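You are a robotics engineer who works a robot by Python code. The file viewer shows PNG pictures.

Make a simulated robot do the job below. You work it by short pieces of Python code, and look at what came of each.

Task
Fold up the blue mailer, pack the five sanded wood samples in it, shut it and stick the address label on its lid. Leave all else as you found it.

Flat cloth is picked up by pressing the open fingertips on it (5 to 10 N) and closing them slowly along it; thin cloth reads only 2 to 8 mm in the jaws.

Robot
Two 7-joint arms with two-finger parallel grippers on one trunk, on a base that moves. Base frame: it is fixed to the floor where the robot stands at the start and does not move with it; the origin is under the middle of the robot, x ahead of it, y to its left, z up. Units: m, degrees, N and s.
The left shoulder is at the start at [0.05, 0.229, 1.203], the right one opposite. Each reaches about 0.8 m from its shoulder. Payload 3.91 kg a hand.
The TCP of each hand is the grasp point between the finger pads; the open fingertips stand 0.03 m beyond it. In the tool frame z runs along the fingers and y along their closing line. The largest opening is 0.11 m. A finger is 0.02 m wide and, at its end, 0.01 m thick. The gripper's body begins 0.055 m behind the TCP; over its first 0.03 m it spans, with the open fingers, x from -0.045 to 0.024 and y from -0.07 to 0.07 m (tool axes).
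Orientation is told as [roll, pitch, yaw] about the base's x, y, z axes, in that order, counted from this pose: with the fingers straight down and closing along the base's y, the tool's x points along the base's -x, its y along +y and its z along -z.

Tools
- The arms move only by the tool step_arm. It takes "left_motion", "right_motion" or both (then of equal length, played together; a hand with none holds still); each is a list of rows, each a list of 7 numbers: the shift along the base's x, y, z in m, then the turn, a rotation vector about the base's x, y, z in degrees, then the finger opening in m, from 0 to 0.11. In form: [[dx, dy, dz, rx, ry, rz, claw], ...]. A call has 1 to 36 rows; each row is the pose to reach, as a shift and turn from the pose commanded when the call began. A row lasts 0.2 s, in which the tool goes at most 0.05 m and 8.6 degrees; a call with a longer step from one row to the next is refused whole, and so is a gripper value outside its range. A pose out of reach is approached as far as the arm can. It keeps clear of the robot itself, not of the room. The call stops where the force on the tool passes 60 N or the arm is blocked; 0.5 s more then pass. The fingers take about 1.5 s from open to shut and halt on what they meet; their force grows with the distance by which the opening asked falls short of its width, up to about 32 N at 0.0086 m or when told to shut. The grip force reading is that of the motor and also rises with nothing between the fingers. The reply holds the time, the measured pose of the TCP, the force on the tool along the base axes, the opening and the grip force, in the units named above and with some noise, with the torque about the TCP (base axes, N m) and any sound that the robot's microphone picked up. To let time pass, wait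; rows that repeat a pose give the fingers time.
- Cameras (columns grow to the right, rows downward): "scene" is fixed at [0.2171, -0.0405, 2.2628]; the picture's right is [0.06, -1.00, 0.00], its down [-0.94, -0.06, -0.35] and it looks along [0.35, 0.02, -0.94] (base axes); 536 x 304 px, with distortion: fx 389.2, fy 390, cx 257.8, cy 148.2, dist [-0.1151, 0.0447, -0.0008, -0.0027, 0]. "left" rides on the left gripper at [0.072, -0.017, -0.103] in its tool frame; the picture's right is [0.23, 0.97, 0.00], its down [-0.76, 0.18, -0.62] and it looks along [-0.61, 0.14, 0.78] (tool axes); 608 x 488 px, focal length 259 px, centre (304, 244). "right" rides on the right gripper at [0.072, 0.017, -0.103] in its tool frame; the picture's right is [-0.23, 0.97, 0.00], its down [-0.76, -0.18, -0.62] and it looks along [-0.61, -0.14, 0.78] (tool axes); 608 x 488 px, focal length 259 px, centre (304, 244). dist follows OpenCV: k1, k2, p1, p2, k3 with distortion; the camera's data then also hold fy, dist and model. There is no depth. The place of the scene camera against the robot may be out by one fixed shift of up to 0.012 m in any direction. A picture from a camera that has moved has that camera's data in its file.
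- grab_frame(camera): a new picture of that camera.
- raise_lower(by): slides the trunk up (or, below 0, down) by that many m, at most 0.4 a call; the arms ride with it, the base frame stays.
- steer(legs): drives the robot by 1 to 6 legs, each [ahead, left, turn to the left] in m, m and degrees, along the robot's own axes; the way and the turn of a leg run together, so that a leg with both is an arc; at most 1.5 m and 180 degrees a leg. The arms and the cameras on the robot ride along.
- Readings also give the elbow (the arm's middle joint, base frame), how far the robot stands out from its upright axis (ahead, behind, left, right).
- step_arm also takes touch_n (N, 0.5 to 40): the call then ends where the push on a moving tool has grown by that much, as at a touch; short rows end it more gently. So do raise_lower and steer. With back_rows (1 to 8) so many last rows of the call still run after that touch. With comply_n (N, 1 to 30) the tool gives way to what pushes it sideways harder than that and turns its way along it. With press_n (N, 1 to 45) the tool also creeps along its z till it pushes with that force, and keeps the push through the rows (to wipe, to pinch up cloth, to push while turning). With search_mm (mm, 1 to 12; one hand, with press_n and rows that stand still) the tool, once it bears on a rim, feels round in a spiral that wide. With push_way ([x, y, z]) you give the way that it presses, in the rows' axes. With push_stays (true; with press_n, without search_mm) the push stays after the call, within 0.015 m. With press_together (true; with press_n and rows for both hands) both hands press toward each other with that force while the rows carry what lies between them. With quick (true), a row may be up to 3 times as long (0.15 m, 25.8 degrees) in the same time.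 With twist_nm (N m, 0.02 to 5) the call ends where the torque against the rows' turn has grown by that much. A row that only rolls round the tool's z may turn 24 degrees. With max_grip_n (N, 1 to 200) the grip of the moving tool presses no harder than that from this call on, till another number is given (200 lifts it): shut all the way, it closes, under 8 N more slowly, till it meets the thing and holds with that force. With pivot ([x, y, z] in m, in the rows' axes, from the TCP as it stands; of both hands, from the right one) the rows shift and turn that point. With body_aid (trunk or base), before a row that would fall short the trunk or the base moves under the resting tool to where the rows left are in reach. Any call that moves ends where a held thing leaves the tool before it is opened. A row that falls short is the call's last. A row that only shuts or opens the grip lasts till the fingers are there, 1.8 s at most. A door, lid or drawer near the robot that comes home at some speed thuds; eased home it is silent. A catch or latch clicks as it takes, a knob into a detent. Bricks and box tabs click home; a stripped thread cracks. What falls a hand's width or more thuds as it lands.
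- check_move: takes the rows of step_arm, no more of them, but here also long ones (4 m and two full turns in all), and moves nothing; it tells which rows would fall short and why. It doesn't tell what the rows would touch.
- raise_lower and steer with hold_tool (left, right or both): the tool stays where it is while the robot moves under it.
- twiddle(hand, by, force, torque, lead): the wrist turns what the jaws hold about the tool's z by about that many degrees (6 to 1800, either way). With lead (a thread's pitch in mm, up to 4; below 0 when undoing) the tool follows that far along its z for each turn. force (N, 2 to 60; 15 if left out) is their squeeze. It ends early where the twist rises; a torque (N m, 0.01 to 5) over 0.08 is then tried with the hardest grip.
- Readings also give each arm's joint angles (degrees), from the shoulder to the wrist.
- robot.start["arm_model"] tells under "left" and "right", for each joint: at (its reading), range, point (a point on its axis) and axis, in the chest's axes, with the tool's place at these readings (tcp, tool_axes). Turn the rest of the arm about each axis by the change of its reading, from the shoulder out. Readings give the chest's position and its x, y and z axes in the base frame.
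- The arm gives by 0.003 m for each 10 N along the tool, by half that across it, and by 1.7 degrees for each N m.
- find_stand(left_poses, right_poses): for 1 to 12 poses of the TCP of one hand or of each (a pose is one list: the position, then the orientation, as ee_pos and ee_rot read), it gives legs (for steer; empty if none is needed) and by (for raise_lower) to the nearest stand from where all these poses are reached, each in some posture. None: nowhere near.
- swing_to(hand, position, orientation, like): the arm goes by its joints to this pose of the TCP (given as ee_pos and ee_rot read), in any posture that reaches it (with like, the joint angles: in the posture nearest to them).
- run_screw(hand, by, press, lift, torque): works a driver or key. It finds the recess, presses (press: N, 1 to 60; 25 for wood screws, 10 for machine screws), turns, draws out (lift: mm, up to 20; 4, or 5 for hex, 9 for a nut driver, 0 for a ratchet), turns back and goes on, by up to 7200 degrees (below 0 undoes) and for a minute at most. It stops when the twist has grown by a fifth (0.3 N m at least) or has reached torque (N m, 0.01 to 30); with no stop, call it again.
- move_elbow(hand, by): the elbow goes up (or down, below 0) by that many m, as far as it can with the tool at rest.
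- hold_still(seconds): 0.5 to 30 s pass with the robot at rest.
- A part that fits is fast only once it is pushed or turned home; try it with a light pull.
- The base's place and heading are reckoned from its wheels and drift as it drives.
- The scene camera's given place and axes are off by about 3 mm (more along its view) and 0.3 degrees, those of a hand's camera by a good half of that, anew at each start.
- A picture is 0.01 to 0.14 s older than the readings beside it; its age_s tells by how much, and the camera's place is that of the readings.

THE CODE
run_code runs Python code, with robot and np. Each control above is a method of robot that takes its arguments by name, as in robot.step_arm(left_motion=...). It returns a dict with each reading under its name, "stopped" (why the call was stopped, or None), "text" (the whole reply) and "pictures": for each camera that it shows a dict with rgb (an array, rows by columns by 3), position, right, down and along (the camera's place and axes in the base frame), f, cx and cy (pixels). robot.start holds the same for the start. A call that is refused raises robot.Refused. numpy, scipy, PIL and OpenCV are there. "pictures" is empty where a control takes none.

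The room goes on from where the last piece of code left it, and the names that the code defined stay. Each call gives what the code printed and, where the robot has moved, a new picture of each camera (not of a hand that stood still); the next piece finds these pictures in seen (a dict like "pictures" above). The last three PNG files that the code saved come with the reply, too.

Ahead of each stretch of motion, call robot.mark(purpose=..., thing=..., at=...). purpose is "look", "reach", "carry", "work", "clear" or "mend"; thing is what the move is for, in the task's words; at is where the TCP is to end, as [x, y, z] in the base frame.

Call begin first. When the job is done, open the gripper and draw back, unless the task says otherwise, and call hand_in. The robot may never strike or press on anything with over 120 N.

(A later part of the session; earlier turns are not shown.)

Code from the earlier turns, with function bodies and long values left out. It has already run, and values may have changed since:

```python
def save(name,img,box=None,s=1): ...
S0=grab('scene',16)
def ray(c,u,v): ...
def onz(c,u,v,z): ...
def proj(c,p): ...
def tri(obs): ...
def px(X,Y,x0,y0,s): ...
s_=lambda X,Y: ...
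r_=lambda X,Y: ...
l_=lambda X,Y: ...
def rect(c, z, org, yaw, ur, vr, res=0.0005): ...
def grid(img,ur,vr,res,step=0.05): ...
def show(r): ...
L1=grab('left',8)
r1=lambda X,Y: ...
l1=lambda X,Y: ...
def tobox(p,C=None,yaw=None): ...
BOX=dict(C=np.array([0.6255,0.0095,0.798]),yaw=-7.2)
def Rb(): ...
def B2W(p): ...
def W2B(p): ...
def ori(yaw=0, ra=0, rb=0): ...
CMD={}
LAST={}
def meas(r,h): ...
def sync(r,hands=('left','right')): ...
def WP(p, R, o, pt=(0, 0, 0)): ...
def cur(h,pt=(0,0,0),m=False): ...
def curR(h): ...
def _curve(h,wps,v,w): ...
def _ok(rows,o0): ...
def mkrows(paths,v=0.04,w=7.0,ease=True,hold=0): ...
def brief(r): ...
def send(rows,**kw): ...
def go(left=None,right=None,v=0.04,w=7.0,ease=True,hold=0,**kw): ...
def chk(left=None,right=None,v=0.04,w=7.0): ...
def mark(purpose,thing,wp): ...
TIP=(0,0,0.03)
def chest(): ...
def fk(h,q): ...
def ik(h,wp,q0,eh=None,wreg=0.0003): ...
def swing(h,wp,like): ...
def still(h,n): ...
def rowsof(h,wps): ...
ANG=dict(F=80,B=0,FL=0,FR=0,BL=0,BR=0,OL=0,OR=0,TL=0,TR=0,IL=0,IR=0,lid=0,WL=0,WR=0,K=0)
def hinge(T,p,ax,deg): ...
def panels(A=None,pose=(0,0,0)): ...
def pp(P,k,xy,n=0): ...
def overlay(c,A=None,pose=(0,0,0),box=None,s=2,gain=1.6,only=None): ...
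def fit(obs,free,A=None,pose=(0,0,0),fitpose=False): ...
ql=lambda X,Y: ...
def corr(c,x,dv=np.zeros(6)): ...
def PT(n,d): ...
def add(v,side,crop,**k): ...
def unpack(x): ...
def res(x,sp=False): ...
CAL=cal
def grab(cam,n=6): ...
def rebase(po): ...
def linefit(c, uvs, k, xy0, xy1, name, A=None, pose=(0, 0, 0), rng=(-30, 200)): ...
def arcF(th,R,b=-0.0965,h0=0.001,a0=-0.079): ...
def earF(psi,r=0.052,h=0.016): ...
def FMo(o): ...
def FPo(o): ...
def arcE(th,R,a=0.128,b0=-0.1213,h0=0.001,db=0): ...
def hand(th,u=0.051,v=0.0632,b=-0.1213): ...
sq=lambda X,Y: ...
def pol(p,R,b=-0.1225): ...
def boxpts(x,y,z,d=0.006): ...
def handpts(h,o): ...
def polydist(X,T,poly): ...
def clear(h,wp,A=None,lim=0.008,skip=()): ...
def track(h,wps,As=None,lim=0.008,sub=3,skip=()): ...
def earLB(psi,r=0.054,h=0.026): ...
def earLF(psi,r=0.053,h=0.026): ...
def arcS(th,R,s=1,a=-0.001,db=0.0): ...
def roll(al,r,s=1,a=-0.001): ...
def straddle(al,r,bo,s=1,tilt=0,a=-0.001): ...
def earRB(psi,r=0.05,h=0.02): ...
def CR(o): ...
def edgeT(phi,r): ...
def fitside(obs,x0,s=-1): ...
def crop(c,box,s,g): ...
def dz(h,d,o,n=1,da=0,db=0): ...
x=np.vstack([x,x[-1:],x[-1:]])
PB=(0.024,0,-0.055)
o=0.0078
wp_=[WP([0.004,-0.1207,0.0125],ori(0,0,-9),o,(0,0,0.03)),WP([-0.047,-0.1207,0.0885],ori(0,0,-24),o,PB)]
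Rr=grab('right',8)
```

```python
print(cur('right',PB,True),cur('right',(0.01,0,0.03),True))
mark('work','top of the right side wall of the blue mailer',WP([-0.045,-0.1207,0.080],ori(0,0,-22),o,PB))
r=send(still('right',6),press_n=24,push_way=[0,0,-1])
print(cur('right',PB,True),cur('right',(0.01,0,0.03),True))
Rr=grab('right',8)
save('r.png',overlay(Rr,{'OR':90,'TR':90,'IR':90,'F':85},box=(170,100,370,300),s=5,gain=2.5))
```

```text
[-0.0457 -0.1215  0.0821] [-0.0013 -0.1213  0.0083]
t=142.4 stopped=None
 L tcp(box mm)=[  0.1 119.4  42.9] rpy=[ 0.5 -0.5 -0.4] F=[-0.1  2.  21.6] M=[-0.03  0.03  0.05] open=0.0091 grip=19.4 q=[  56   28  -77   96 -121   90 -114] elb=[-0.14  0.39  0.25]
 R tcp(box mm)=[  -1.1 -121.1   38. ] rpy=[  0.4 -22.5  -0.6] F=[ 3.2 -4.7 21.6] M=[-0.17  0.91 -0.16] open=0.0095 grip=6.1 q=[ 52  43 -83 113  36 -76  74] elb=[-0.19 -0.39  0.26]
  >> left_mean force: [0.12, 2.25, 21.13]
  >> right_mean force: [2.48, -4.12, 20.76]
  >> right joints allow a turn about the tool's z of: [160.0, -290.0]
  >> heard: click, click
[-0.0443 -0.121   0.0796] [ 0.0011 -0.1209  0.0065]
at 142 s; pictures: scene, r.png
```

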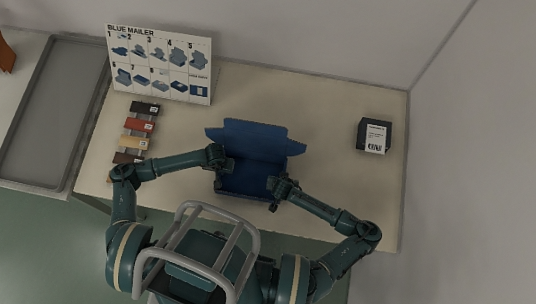

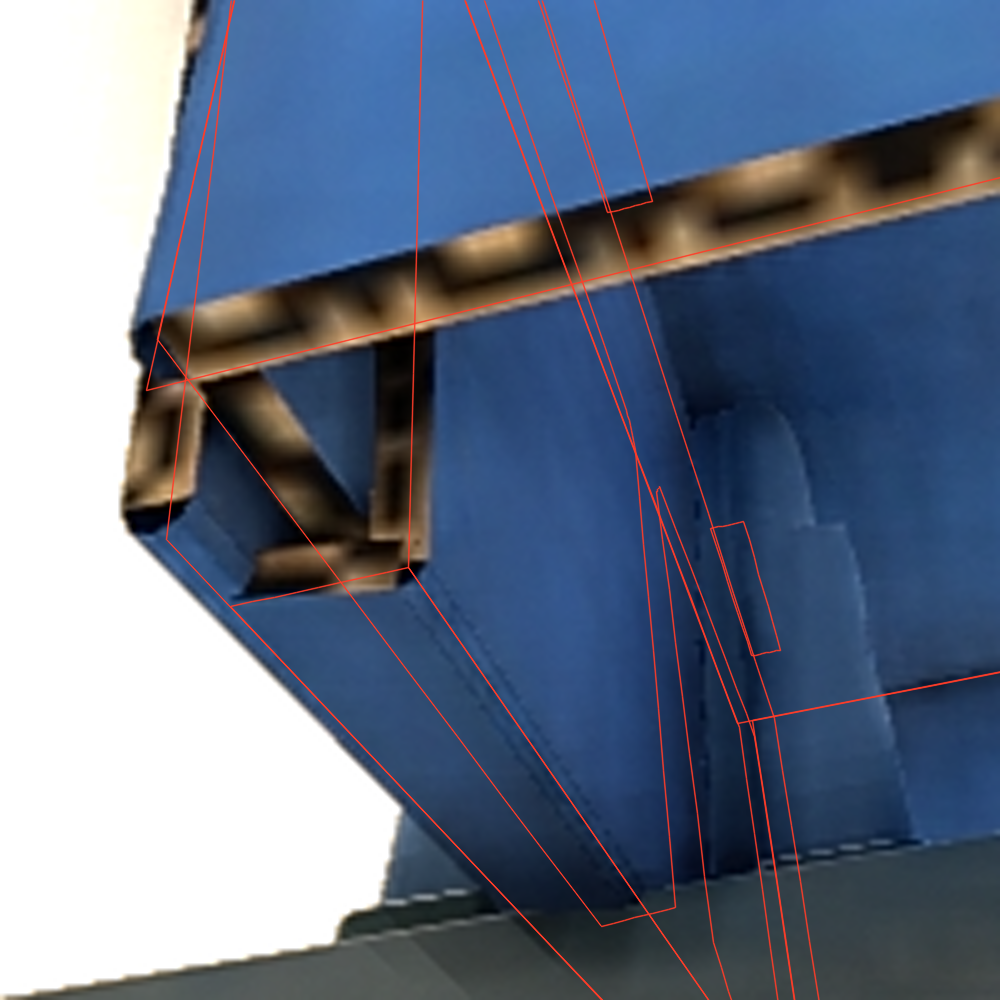

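```python
ANG.update({'OR':90,'TR':90,'IR':90,'F':85,'lid':-3})
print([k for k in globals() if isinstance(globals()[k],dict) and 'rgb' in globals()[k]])
save('s.png',crop(S0,(95,85,175,195),9,1.5))
save('l.png',np.clip(L1['rgb']*1.3,0,255),None,2)
print(W2B(L1['position']),W2B(S0['position']))
```

```text
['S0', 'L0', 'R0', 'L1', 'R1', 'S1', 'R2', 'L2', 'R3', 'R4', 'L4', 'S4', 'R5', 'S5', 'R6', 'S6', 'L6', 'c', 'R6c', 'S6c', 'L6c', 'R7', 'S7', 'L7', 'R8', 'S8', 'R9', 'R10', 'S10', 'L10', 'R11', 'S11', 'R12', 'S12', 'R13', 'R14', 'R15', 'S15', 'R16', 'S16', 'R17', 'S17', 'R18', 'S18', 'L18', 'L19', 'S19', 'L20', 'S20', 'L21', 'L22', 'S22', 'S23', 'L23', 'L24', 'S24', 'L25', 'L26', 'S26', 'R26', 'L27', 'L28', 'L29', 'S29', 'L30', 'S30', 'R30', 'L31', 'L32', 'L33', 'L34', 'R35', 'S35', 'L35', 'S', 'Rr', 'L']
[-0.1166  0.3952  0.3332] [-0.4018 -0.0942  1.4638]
at 142 s; pictures: s.png, l.png
```

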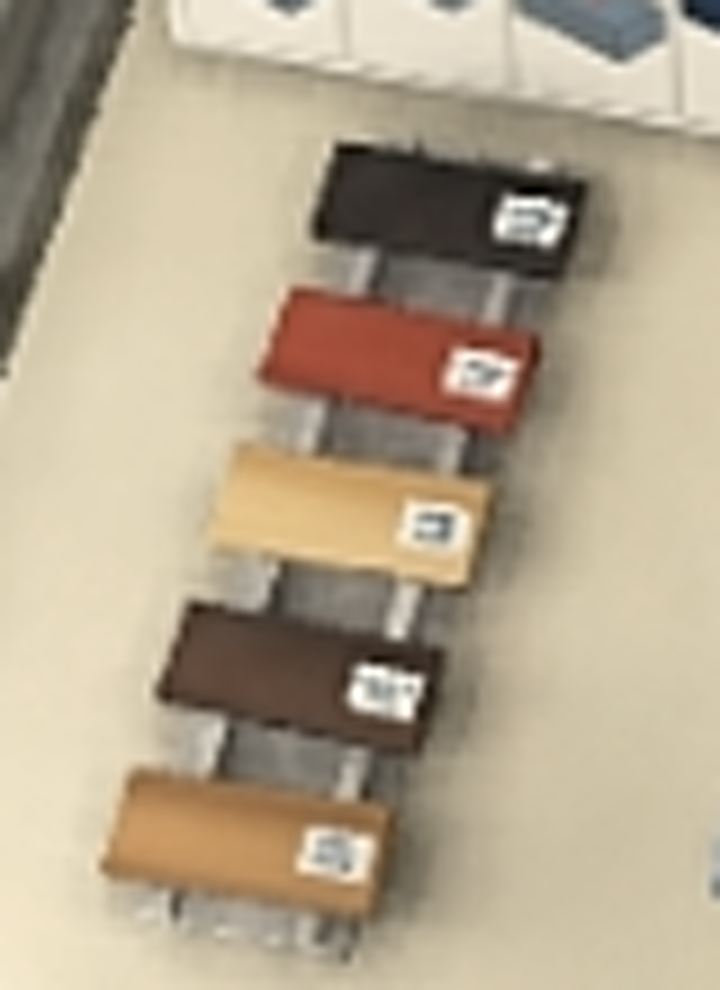

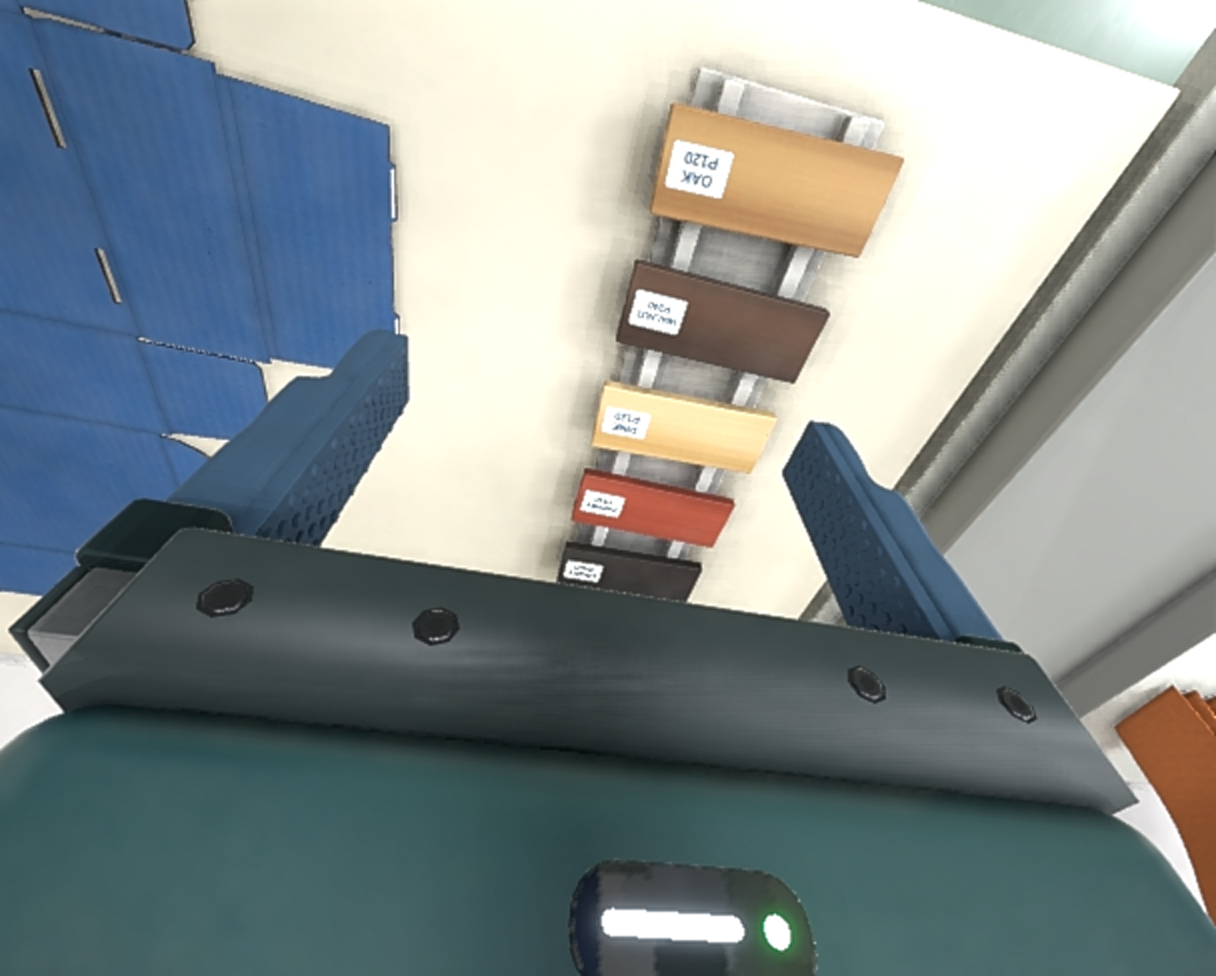

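```python
L1c=corr(L1,CAL['left']);S0c=corr(S0,CAL['scene'])
cl={'oak':[(673,103),(903,158),(860,256),(651,212)],'wal':[(636,263),(829,311),(795,382),(616,340)],'pine':[(606,384),(776,418),(751,473),(592,445)],'red':[(583,472),(734,503),(714,547),(572,521)]}
cs={'oak':[(370,912),(103,872),(131,770),(390,812)],'wal':[(415,747),(158,694),(190,603),(442,652)],'pine':[(466,585),(210,547),(240,445),(490,485)],'red':[(508,430),(260,377),(294,288),(538,338)],'blk':[(556,277),(312,236),(337,145),(584,182)]}
for k in cl:
    Q=[]
    for (u,v),(X,Y) in zip(cl[k],cs[k]):
        p,res=tri([(L1c,(u+.5)/2-.5,(v+.5)/2-.5),(S0c,*px(X,Y,95,85,9))]);Q.append(W2B(p));print(k,np.round(W2B(p),4),res)
    Q=np.array(Q);print('  centre',np.round(Q.mean(0),4))
for h in (0.03,0.04):
  for k in cs:
    Q=np.array([W2B(onz(S0c,*px(X,Y,95,85,9),BOX['C'][2]+h)) for X,Y in cs[k]])
    d=(Q[1]-Q[0]+Q[2]-Q[3])/2;e=(Q[3]-Q[0]+Q[2]-Q[1])/2
    print(h,k,np.round(Q.mean(0),4),'L %.3f W %.3f yaw %.1f'%(np.linalg.norm(d),np.linalg.norm(e),np.degrees(np.arctan2(d[1],d[0]))))
```

```text
oak [-0.1116  0.4261  0.0247] [0.0, 0.0]
oak [-0.1141  0.5474  0.0181] [0.0011, 0.0011]
oak [-0.0655  0.5538  0.0083] [0.0004, 0.0004]
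oak [-0.0671  0.4277  0.0289] [0.0012, 0.0012]
  centre [-0.0896  0.4888  0.02  ]
wal [-0.0383  0.4264  0.0251] [0.0009, 0.0009]
wal [-0.0209  0.5701 -0.0308] [0.0014, 0.0014]
wal [0.0087 0.5422 0.027 ] [0.0003, 0.0003]
wal [0.0053 0.425  0.0282] [0.0003, 0.0003]
  centre [-0.0113  0.4909  0.0124]
pine [0.04   0.4262 0.0183] [0.0004, 0.0004]
pine [0.0347 0.5399 0.0293] [0.0002, 0.0002]
pine [0.0865 0.5447 0.0209] [0.0, 0.0]
pine [0.0857 0.4261 0.0234] [0.0007, 0.0007]
  centre [0.0617 0.4843 0.023 ]
red [0.1128 0.4251 0.0209] [0.0016, 0.0016]
red [0.1228 0.5478 0.0127] [0.0009, 0.0009]
red [0.1651 0.5432 0.0206] [0.0006, 0.0006]
red [0.1584 0.4238 0.0239] [0.0, 0.0]
  centre [0.1398 0.485  0.0195]
0.03 oak [-0.0919  0.4849  0.03  ] L 0.118 W 0.045 yaw 91.3
0.03 wal [-0.0152  0.4833  0.03  ] L 0.117 W 0.043 yaw 88.5
0.03 pine [0.0596 0.4818 0.03  ] L 0.117 W 0.048 yaw 90.7
0.03 red [0.1361 0.4811 0.03  ] L 0.118 W 0.045 yaw 87.2
0.03 blk [0.2107 0.4799 0.03  ] L 0.117 W 0.047 yaw 89.8
0.04 oak [-0.0941  0.4808  0.04  ] L 0.117 W 0.045 yaw 91.3
0.04 wal [-0.0179  0.4792  0.04  ] L 0.117 W 0.043 yaw 88.5
0.04 pine [0.0564 0.4777 0.04  ] L 0.116 W 0.048 yaw 90.7
0.04 red [0.1324 0.4771 0.04  ] L 0.117 W 0.045 yaw 87.2
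0.04 blk [0.2065 0.4759 0.04  ] L 0.116 W 0.047 yaw 89.8
at 142 s; pictures: none, as the robot has not moved
```

```python
sync(LAST['r'])
l0=cur('left',TIP);r0=cur('right',TIP)
wl=[WP(l0+[0,0,0.004],ori(0,0,0),0.022,TIP),WP([0,0.1195,0.05],ori(0,0,0),0.03,TIP),WP([-0.005,0.122,0.105],ori(3,0,0),0.036,TIP),WP([-0.04,0.22,0.13],ori(30,0,0),0.048,TIP),WP([-0.08,0.40,0.115],ori(75,0,0),0.058,TIP),WP([-0.09,0.487,0.075],ori(90,0,0),0.06,TIP)]
wr=[WP(r0+[0,0,0.004],ori(0,0,-22),0.022,TIP),WP([0.0,-0.121,0.05],ori(0,0,-18),0.03,TIP),WP([-0.005,-0.124,0.11],ori(-3,4,-12),0.036,TIP),WP([0.0,-0.19,0.17],ori(-30,25,-5),0.04,TIP),WP([0.05,-0.24,0.235],ori(-68,60,0),0.04,TIP),WP([0.10,-0.215,0.275],ori(-90,85,0),0.04,TIP)]
track('left',wl,lim=0.012);track('right',wr,lim=0.012)
r=chk(wl,wr,v=0.035,w=7)
```

```text
0 [  56   28  -76   97 -120   90 -114]  0.3:f+/FL 3,f+/BL 3,f+/OL 0,f+/TL 1,f+/IL 7,f-/FL 7,f-/BL 7,f-/OL 9,f-/TL 3,f-/IL 2 | 0.7:f+/FL 6,f+/BL 6,f+/OL 4,f+/TL 4,f+/IL 10,f-/FL 10,f-/BL 10,f-/TL 6,f-/IL 6 | 1.0:f+/FL 9,f+/BL 9,f+/OL 7,f+/TL 7,f-/TL 9,f-/IL 9
1 [  58   29  -74  100 -117   94 -113]  0.3:f+/FL 11,f+/BL 11,f+/OL 8,f+/TL 8,f-/TL 10,f-/IL 10 | 0.7:f+/FL 12,f+/BL 12,f+/OL 9,f+/TL 9,f-/TL 11,f-/IL 11 | 1.0:f+/OL 11,f+/TL 11
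2 [  62   30  -71  105 -112  100 -107]  
3 [  58   49  -63  119 -107  101  -85]  
4 [ 52  84 -64 121 -99  82 -67]  
5 [ 48  92 -69 111 -97  70 -68]  
0 [ 53  42 -82 113  37 -77  73]  0.3:f+/table 8,f+/base 6,f+/FR 6,f+/BR 6,f+/OR 9,f+/TR 2,f+/IR 2,f-/table 8,f-/base 7,f-/FR 6,f-/BR 6,f-/OR 3,f-/TR 4,f-/IR 10,body/FR 3,body/OR 3,body/TR 1,body/IR 2 | 0.7:f+/table 9,f+/base 8,f+/FR 9,f+/BR 9,f+/OR 11,f+/TR 5,f+/IR 5,f-/table 9,f-/base 10,f-/FR 8,f-/BR 8,f-/OR 6,f-/TR 6,body/FR 4,body/OR 4,body/TR 2,body/IR 3 | 1.0:f+/table 11,f+/base 9,f+/FR 11,f+/BR 11,f+/TR 7,f+/IR 7,f-/table 11,f-/FR 11,f-/BR 11,f-/OR 8,f-/TR 8,body/FR 6,body/OR 5,body/TR 4,body/IR 4
1 [ 57  43 -80 116  46 -83  71]  0.3:f+/TR 9,f+/IR 9,f-/OR 10,f-/TR 10 | 0.7:f+/TR 10,f+/IR 10,f-/OR 11,f-/TR 11 | 1.0:f+/TR 11,f+/IR 11
2 [ 62  46 -72 118  62 -88  69]  0.3:f+/TR 11,f+/IR 11
3 [ 58  63 -58 111  94 -78  70]  
4 [ 54  60 -47  78 130 -85  78]  
5 [ 55  47 -45  59 146 -90  93]  
23 rows: every row is in reach
at 142 s; pictures: scene
```

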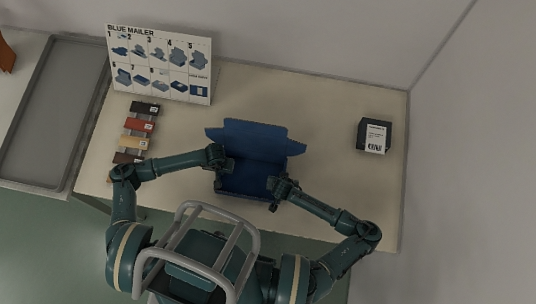

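```python
CMD['left'][2]=0.022;CMD['right'][2]=0.022
rows=mkrows({'left':wl[1:],'right':wr[1:]},0.035,7)
rows={h:np.vstack([[0,0,0,0,0,0,0.022],x]) for h,x in rows.items()}
mark('reach','oak wood sample',wl[-1])
r=send(rows);sync(r)
L40=grab('left',8);R40=grab('right',8);S40=grab('scene',8)
save('l.png',L40['rgb'],None,2);save('r.png',overlay(R40,gain=1.8));save('s.png',overlay(S40,box=(190,100,330,220),s=7,gain=2.2))
```

```text
t=149.5 stopped=None
 L tcp(box mm)=[-90.9 488.1  98. ] rpy=[-0.   0.5 89.7] F=[-0.   1.  -0.5] M=[ 0.02 -0.02 -0.02] open=0.0602 grip=0.0 q=[ 36  92 -60 111 -97  67 -69] elb=[-0.36  0.57  0.4 ]
 R tcp(box mm)=[  94.8 -243.9  267. ] rpy=[  2.8  84.1 -87.3] F=[-0.   0.4  0.5] M=[ 0.01  0.01 -0.01] open=0.0396 grip=0.2 q=[ 53  49 -44  62 146 -89  92] elb=[-0.21 -0.42  0.29]
  >> left joints allow a turn about the tool's z of: [100.0, -240.0]
  >> right joints allow a turn about the tool's z of: [90.0, -280.0]
at 150 s; pictures: scene, right, left, l.png, r.png, s.png
```

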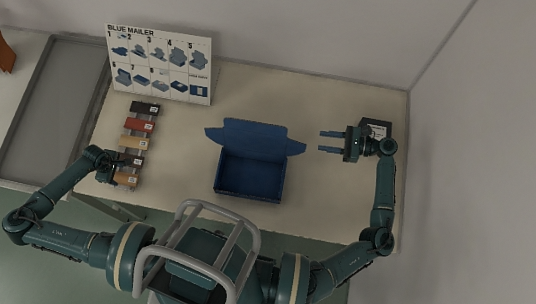

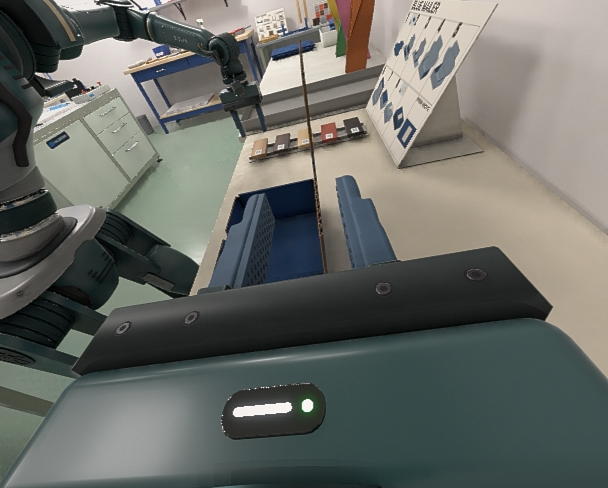

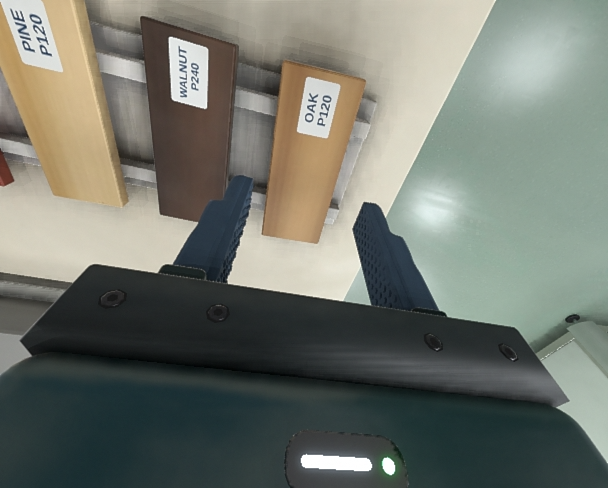

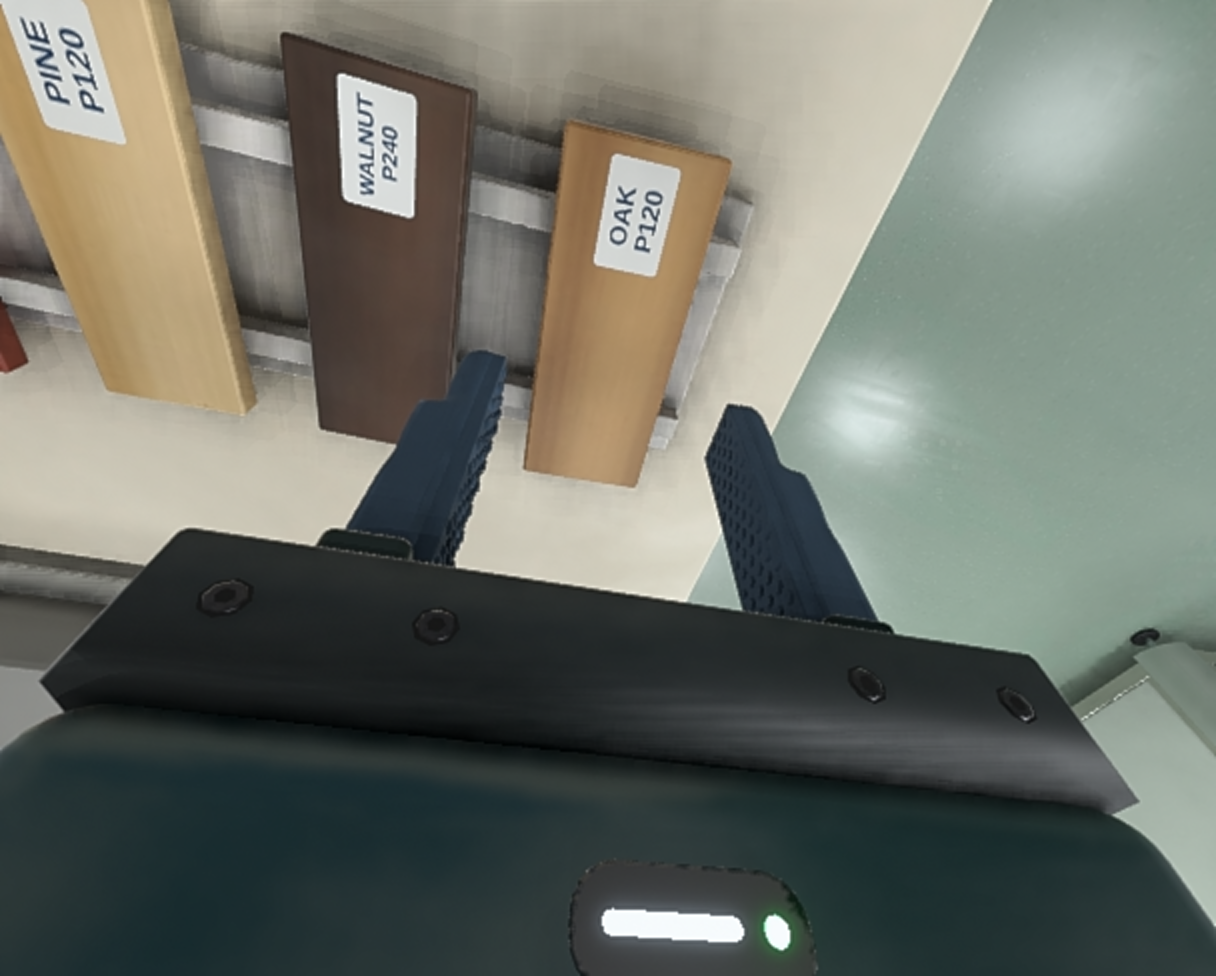

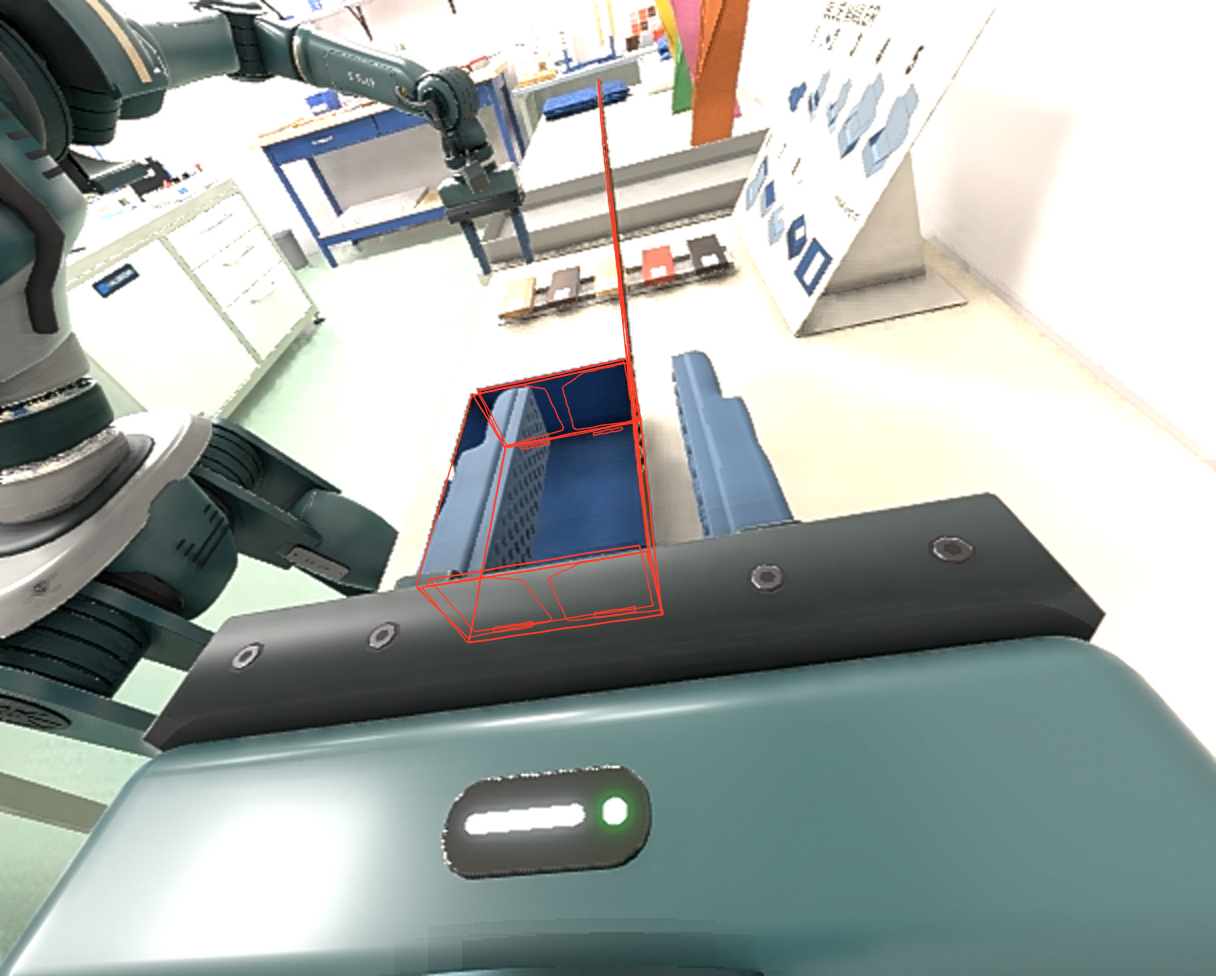

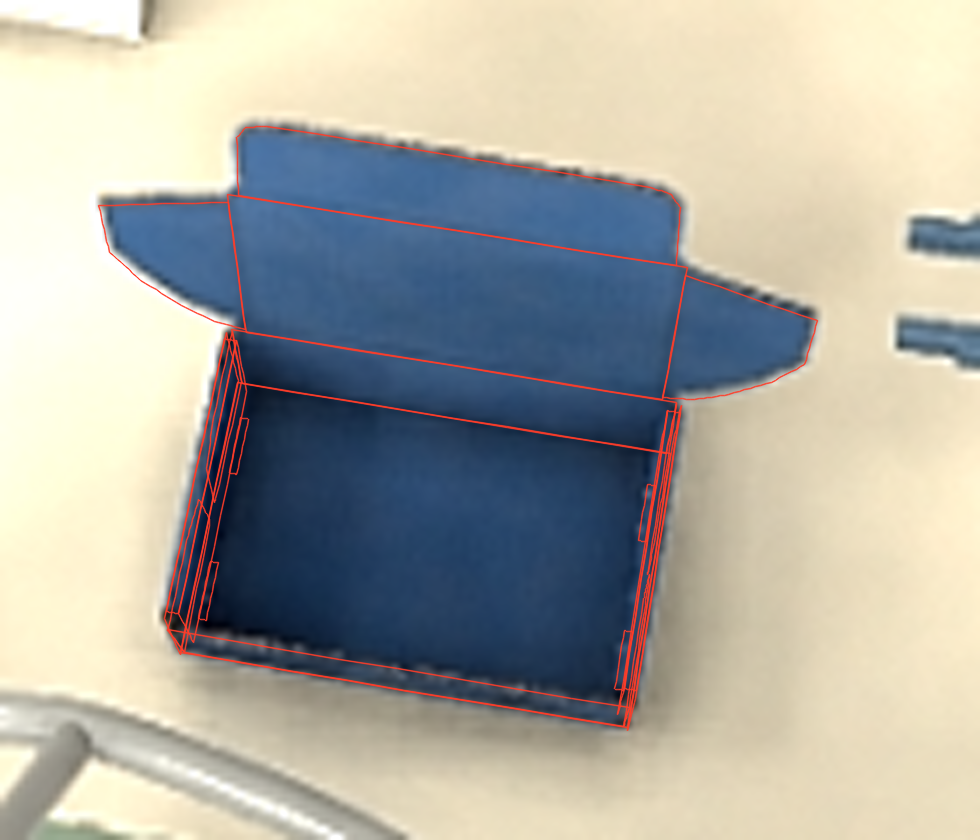

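```python
def h2(c,u,v,s=2): return (c,(u+.5)/s-.5,(v+.5)/s-.5)
prs={'oak0':((673,104),(731,160)),'oak1':((903,158),(636,486)),'oak2':((860,256),(525,468)),'oak3':((651,212),(567,124)),'wal0':((636,265),(470,93)),'wal2':((795,382),(320,428)),'wal3':((616,340),(282,36)),'pine1':((776,421),(243,414)),'pine2':((751,473),(106,389)),'railnear':((724,80),(740,247)),'plate':((699,68),(754,205))}
for k,(a,b) in prs.items():
    p,res=tri([h2(L1c,*a),h2(L40,*b)]);print(k,np.round(W2B(p),4),res)
save('l.png',crop(L40,(60,100,220,230),7,1.3))
save('l2.png',crop(L40,(260,40,400,160),8,1.3))
# card
for n,uv in {'cardfootR':(797,335),'cardfootL':(733,212)}.items(): print(n,np.round(W2B(onz(*h2(R40,*uv),BOX['C'][2])),3))
o_,d_=ray(*h2(R40,994,8));o_=W2B(o_);d_=Rb().inv().apply(d_);print('card top', o_+d_*(0.22-o_[1])/d_[1])
```

```text
oak0 [-0.1113  0.427   0.0223] [0.0005, 0.0005]
oak1 [-0.1141  0.5437  0.0237] [0.0003, 0.0003]
oak2 [-0.0678  0.5472  0.0206] [0.0002, 0.0002]
oak3 [-0.0651  0.4288  0.0225] [0.0006, 0.0006]
wal0 [-0.0404  0.4269  0.0305] [0.0012, 0.0012]
wal2 [0.0109 0.5444 0.0218] [0.0001, 0.0001]
wal3 [0.0155 0.4278 0.003 ] [0.0005, 0.0005]
pine1 [0.0413 0.546  0.019 ] [0.0009, 0.0009]
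pine2 [0.0872 0.5454 0.0197] [0.0001, 0.0001]
railnear [-0.1249  0.4492  0.0129] [0.0007, 0.0007]
plate [-0.127   0.4377  0.0039] [0.001, 0.001]
cardfootR [0.28  0.232 0.   ]
cardfootL [0.293 0.694 0.   ]
card top [0.4234 0.22   0.265 ]
at 150 s; pictures: l.png, l2.png
```

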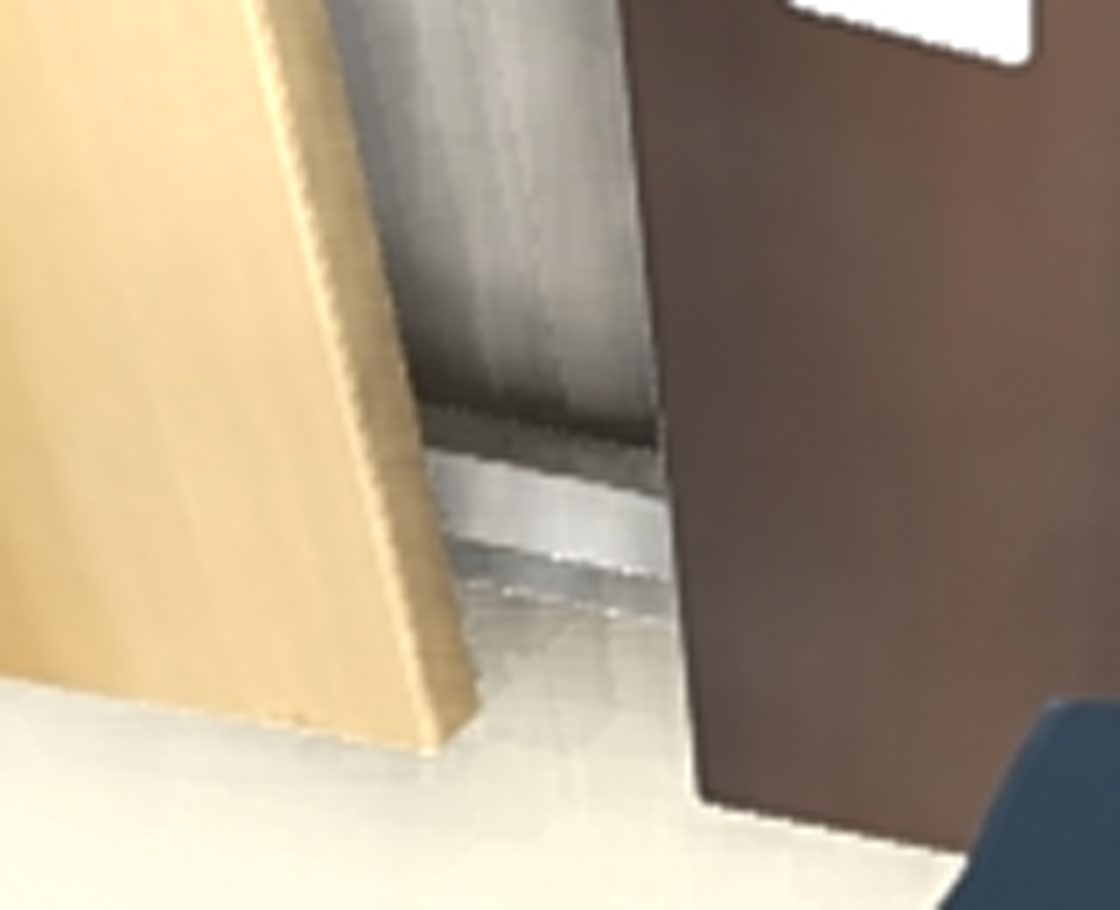

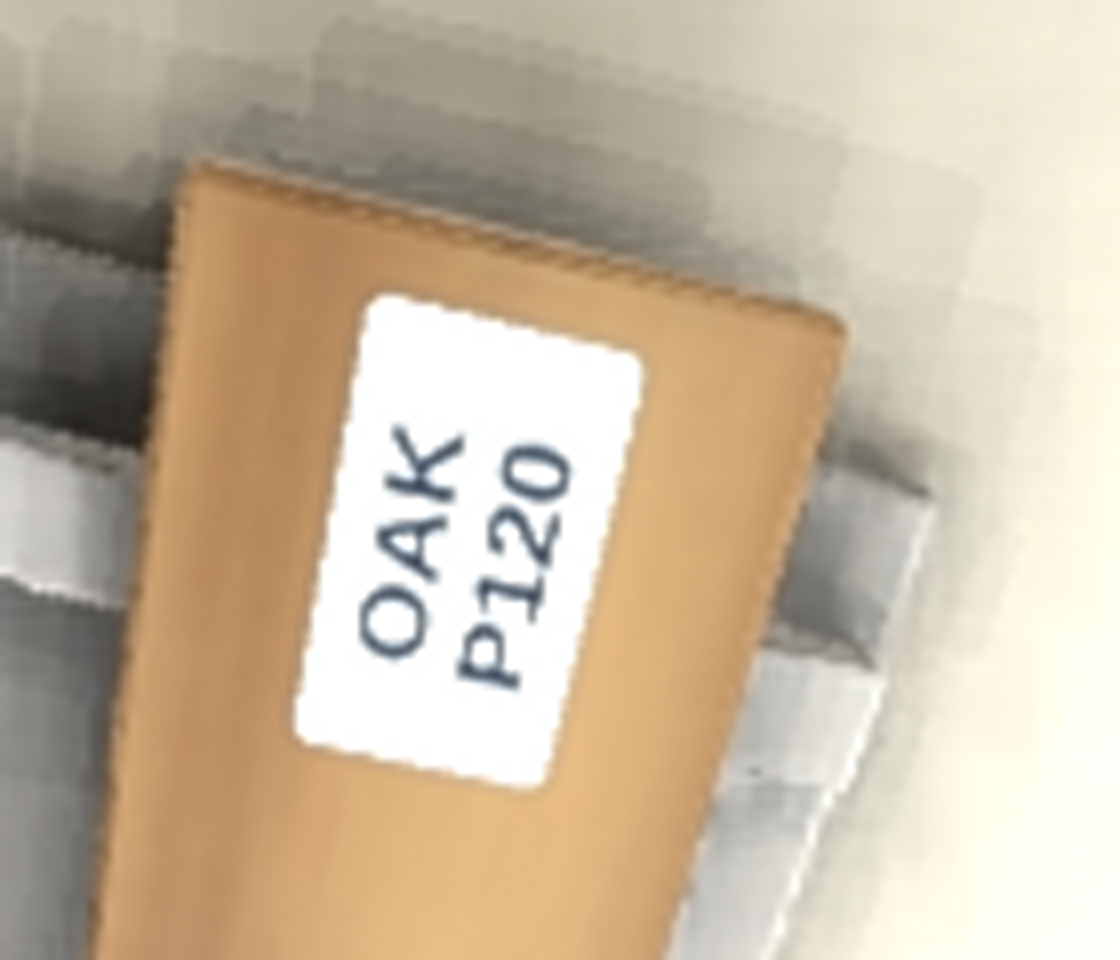

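```python
Z0=BOX['C'][2]
def at(c,u,v,h): return W2B(onz(c,u,v,Z0+h))
pt=at(L40,*px(432,752,60,100,7),0.0215)
for t in (0.008,0.009,0.010,0.012): print(t,(proj(L40,B2W(pt-[0,0,t]))[0]-[60,100]+.5)*7)
for k in cl:
    Q=np.array([at(*h2(L1c,u,v),0.0215) for u,v in cl[k]]);d=(Q[1]-Q[0]+Q[2]-Q[3])/2;e=(Q[3]-Q[0]+Q[2]-Q[1])/2
    print('L1',k,np.round(Q.mean(0),4),'L %.3f W %.3f yaw %.1f'%(np.linalg.norm(d),np.linalg.norm(e),np.degrees(np.arctan2(d[1],d[0]))))
for k,(a,b) in prs.items(): print('L40',k,np.round(at(*h2(L40,*b),0.0215),4))
for k in cs:
    Q=np.array([at(S0c,*px(X,Y,95,85,9),0.0215) for X,Y in cs[k]]);print('S',k,np.round(Q.mean(0),4))
for (a_,ra,rb) in [(0.139,0,0),(0.214,0,0),(0.214,20,-8),(0.214,25,-10),(0.214,0,-15)]:
    w_=WP([a_,0.484,0.012],ori(90,ra,rb),0.06,TIP)
    print(a_,ra,rb,robot.check_move(left_motion=np.round(rowsof('left',[w_]),4).tolist())['text'])
```

```text
0.008 [472.3579 716.2817]
0.009 [477.1573 711.8931]
0.01 [481.9197 707.5384]
0.012 [491.335  698.9292]
L1 oak [-0.0896  0.4866  0.0215] L 0.118 W 0.047 yaw 91.4
L1 wal [-0.0139  0.4853  0.0215] L 0.118 W 0.047 yaw 88.6
L1 pine [0.0623 0.4849 0.0215] L 0.118 W 0.048 yaw 89.9
L1 red [0.138  0.4834 0.0215] L 0.119 W 0.049 yaw 87.9
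L40 oak0 [-0.1116  0.4276  0.0215]
L40 oak1 [-0.1145  0.5456  0.0215]
L40 oak2 [-0.068   0.5464  0.0215]
L40 oak3 [-0.0653  0.4294  0.0215]
L40 wal0 [-0.0393  0.4284  0.0215]
L40 wal2 [0.0112 0.5446 0.0215]
L40 wal3 [0.007  0.4272 0.0215]
L40 pine1 [0.0388 0.5445 0.0215]
L40 pine2 [0.0854 0.5442 0.0215]
L40 railnear [-0.1225  0.4484  0.0215]
L40 plate [-0.1222  0.4367  0.0215]
S oak [-0.0901  0.4883  0.0215]
S wal [-0.0129  0.4867  0.0215]
S pine [0.0624 0.4852 0.0215]
S red [0.1393 0.4845 0.0215]
S blk [0.2144 0.4833 0.0215]
0.139 0 0 every row is in reach
0.214 0 0 left hand would fall short: row 1 (row 1: the arm is stretched; short by 0.041 m and 0.0 degrees; no clear posture reaches the last pose from here; it does with the base 0.1 m ahead and 0.0 to the left; with body_aid the robot looks for a place from which the rows are in reach)
0.214 20 -8 every row is in reach
0.214 25 -10 every row is in reach
0.214 0 -15 every row is in reach
at 150 s; pictures: scene
```

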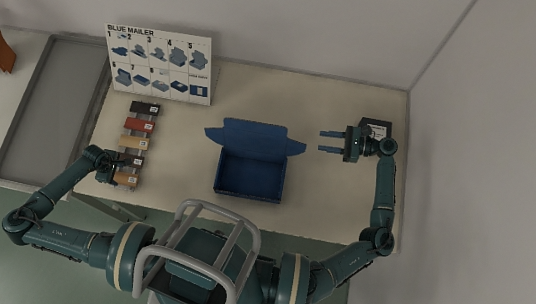

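```python
SAM={'oak':(-0.0898,0.487,91.4),'walnut':(-0.0140,0.486,88.1),'pine':(0.0622,0.485,90),'cherry':(0.1385,0.484,87.6),'black':(0.214,0.483,89.8)}
a_,b_,y_=SAM['oak']
wg_=WP([a_,b_,0.0125],ori(y_),0.06,TIP)
mark('reach','oak wood sample',wg_)
rows=mkrows({'left':[wg_]},0.02,7)['left'];e=rows[-1].copy();e[6]=0.039
r=send({'left':np.vstack([rows,rows[-1],e])})
L=grab('left',4);save('l.png',L['rgb'],None,1)
```

```text
t=151.2 stopped=None
 L tcp(box mm)=[-90.  486.7  41.8] rpy=[ 0.3  0.1 91.8] F=[ 0.1 -0.2 -0.2] M=[-0.03 -0.02  0.03] open=0.0471 grip=25.0 q=[  32   86  -63  106 -102   62  -66] elb=[-0.34  0.57  0.38]
 R tcp(box mm)=[  95.  -243.8  266.8] rpy=[  2.8  84.1 -87.3] F=[ 0.2  0.5 -0.3] M=[ 0.01 -0.02  0.  ] open=0.0396 grip=0.2 q=[ 53  49 -44  62 146 -89  92] elb=[-0.21 -0.42  0.29]
  >> left_mean force: [-0.18, -0.12, -0.06]
  >> right_mean force: [0.02, -0.08, -0.13]
  >> left joints allow a turn about the tool's z of: [100.0, -230.0]
at 151 s; pictures: scene, left, l.png
```

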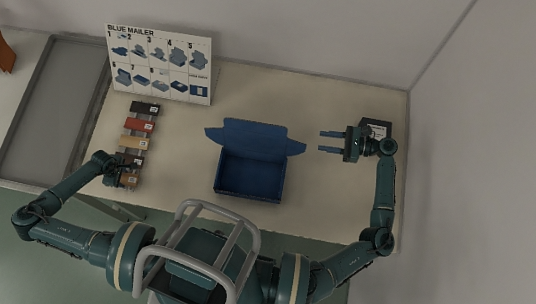

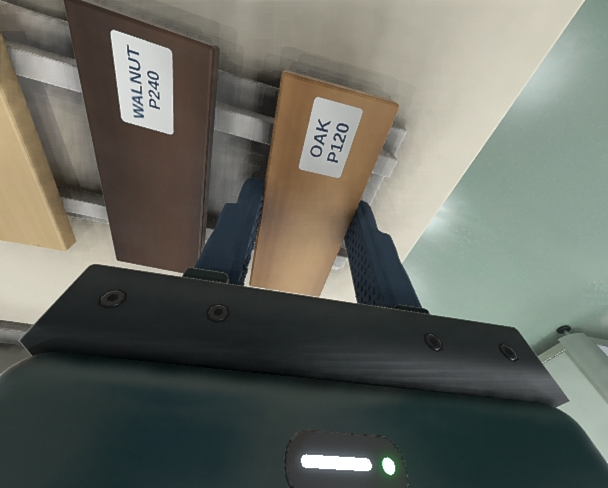

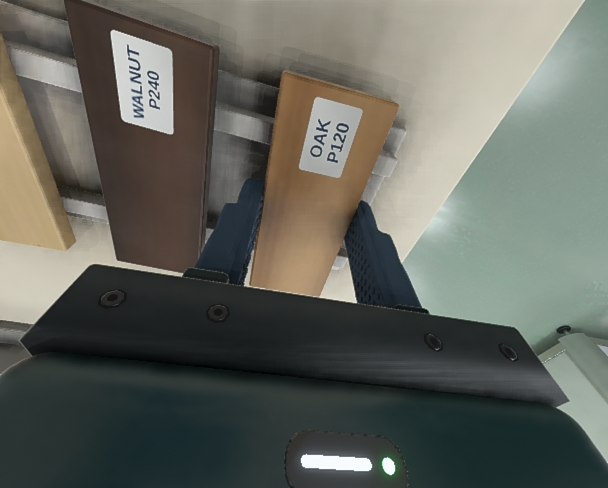

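```python
def carry_path(name,bt,ht,o=0.039,ra=0,rb=0):
    a_,b_,y_=SAM[name]
    am=min(a_,0.03)
    return [WP([a_,b_-0.004,0.045],ori(y_,ra,rb),o,TIP),
            WP([0.55*a_-0.015,0.37,0.10],ori(70,ra*0.7,rb*0.5),o,TIP),
            WP([-0.02,0.21,0.122],ori(36,0,-ra*0.4),o,TIP),
            WP([0.0,bt+0.05,0.112],ori(6,0,-ra*0.9),o,TIP),
            WP([0.005,bt+0.003,0.075],ori(0,0,-ra),o,TIP),
            WP([0.006,bt,ht+0.012],ori(0,0,-ra),o,TIP)],WP([0.006,bt,ht],ori(0,0,-ra),o,TIP)
def carry_rows(path,end,v=0.04):
    x=mkrows({'left':path},v,7.5)['left'];e=rowsof('left',[end])
    return np.vstack([x,e])
path,end=carry_path('oak',-0.034,0.0035)
track('left',path+[end],lim=0.015)
x=carry_rows(path,end);print(len(x),robot.check_move(left_motion=np.round(x,5).tolist())['text'])
mark('carry','oak wood sample',end)
r=send({'left':x})
L=grab('left',4);save('l.png',overlay(L,gain=2))
```

```text
0 [  34   90  -61  110 -100   65  -65]  
1 [  46   77  -58  121 -104   85  -67]  
2 [  60   46  -66  115 -108  100  -80]  
3 [  68   12  -76   92 -112   99  -97]  
4 [  66    3  -80   81 -115   94 -104]  
5 [  61    2  -83   75 -119   88 -107]  1.0:f+/base 14,f-/base 14
6 [  61    2  -85   73 -119   86 -107]  0.3:f+/table 11,f+/base 10,f-/table 11,f-/base 10 | 0.7:f+/table 7,f+/base 6,f-/table 7,f-/base 6 | 1.0:f+/table 3,f+/base 2,f-/table 3,f-/base 2
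20 every row is in reach
t=155.6 stopped=None
 L tcp(box mm)=[  6.5 -36.1  33.7] rpy=[-0.1  0.   0.3] F=[0.7 0.3 4.1] M=[0.07 0.01 0.02] open=0.0470 grip=31.2 q=[  61    1  -84   73 -119   86 -107] elb=[-0.1   0.25  0.25]
 R tcp(box mm)=[  94.6 -243.7  267.3] rpy=[  3.   84.1 -86.9] F=[ 0.5  0.1 -0.5] M=[-0.    0.01  0.01] open=0.0396 grip=0.1 q=[ 53  49 -44  62 146 -89  92] elb=[-0.21 -0.42  0.29]
  >> left joints allow a turn about the tool's z of: [70.0, -300.0]
at 156 s; pictures: scene, left, l.png
```

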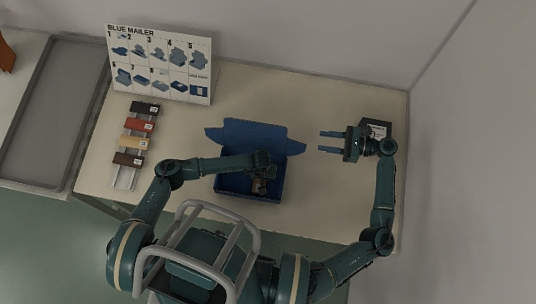

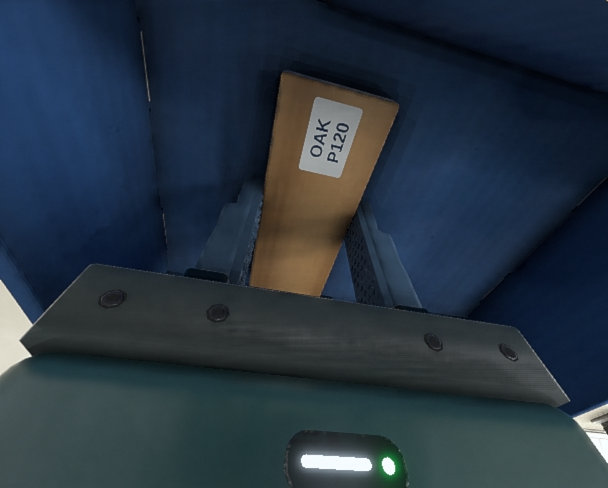

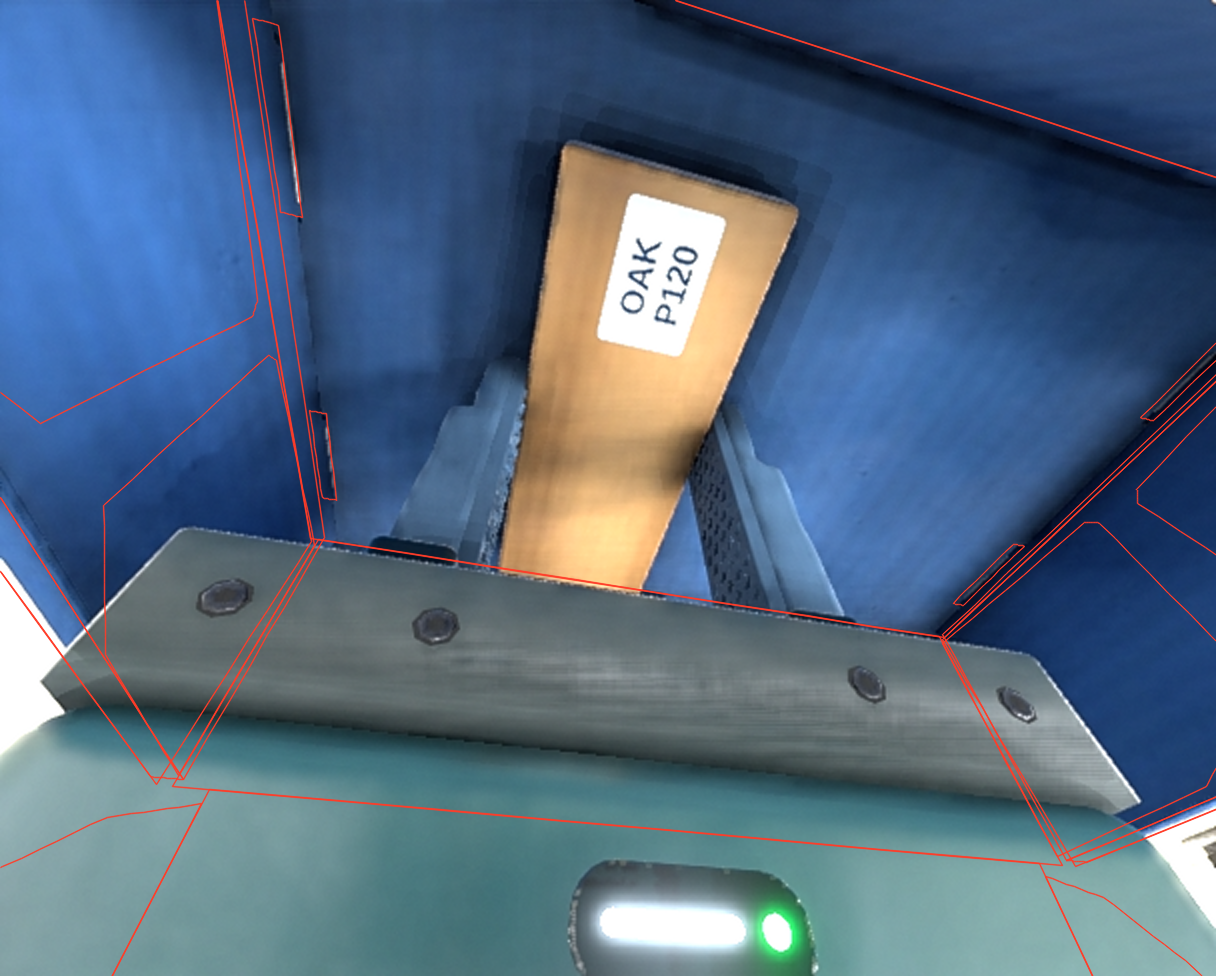

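```python
def fetch(name,ra=0,rb=0,grip=True,hgrip=0.0135):
    a_,b_,y_=SAM[name];c=cur('left',TIP);o=0.06
    Rn=(Rb().inv()*CMD['left'][1])
    path=[WP([c[0]-0.001,c[1]+0.002,0.065],Rn,o,TIP),
          WP([0.0,c[1]+0.05,0.106],ori(6),o,TIP),
          WP([-0.018,0.21,0.115],ori(36,ra*0.3,rb*0.2),o,TIP),
          WP([0.6*a_-0.01,0.38,0.09],ori(72,ra*0.8,rb*0.7),o,TIP),
          WP([a_,b_-0.003,0.048],ori(y_,ra,rb),o,TIP),
          WP([a_,b_,hgrip+0.012],ori(y_,ra,rb),o,TIP)]
    end=WP([a_,b_,hgrip],ori(y_,ra,rb),o,TIP)
    CMD['left'][2]=o
    x=mkrows({'left':path},0.04,7.5)['left'];e=rowsof('left',[end]);g=e.copy();g[0,6]=0.040
    x=np.vstack([[0,0,0,0,0,0,o],x]+([e,e,g] if grip else []))
    return x,path,end
x,path,end=fetch('walnut')
track('left',path+[end],lim=0.012)
print(len(x),robot.check_move(left_motion=np.round(x,5).tolist())['text'])
mark('reach','walnut wood sample',end)
r=send({'left':x})
```

```text
0 [  65    3  -79   80 -117   94 -105]  
1 [  66   12  -75   92 -113  100  -98]  
2 [  59   46  -66  114 -109   99  -80]  
3 [  52   71  -63  110 -104   86  -70]  
4 [  47   76  -64   95 -101   75  -73]  
5 [  45   75  -65   93 -102   72  -74]  
6 [  44   74  -65   91 -102   71  -74]  
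22 every row is in reach
t=161.5 stopped=None
 L tcp(box mm)=[-14.7 484.3  40.5] rpy=[ 0.2  0.1 88.5] F=[ 0.1 -0.1  0.1] M=[-0.02  0.02 -0.01] open=0.0470 grip=25.5 q=[  44   73  -64   91 -103   72  -74] elb=[-0.29  0.55  0.33]
 R tcp(box mm)=[  95.  -243.8  266.8] rpy=[  2.7  84.1 -87.4] F=[-0.4 -0.1  0.8] M=[-0.03 -0.   -0.01] open=0.0396 grip=0.1 q=[ 53  49 -44  62 146 -89  92] elb=[-0.21 -0.43  0.28]
  >> left_mean force: [-0.04, 0.24, 0.17]
  >> right_mean force: [0.05, -0.11, -0.13]
  >> left joints allow a turn about the tool's z of: [100.0, -240.0]
at 161 s; pictures: scene, left
```

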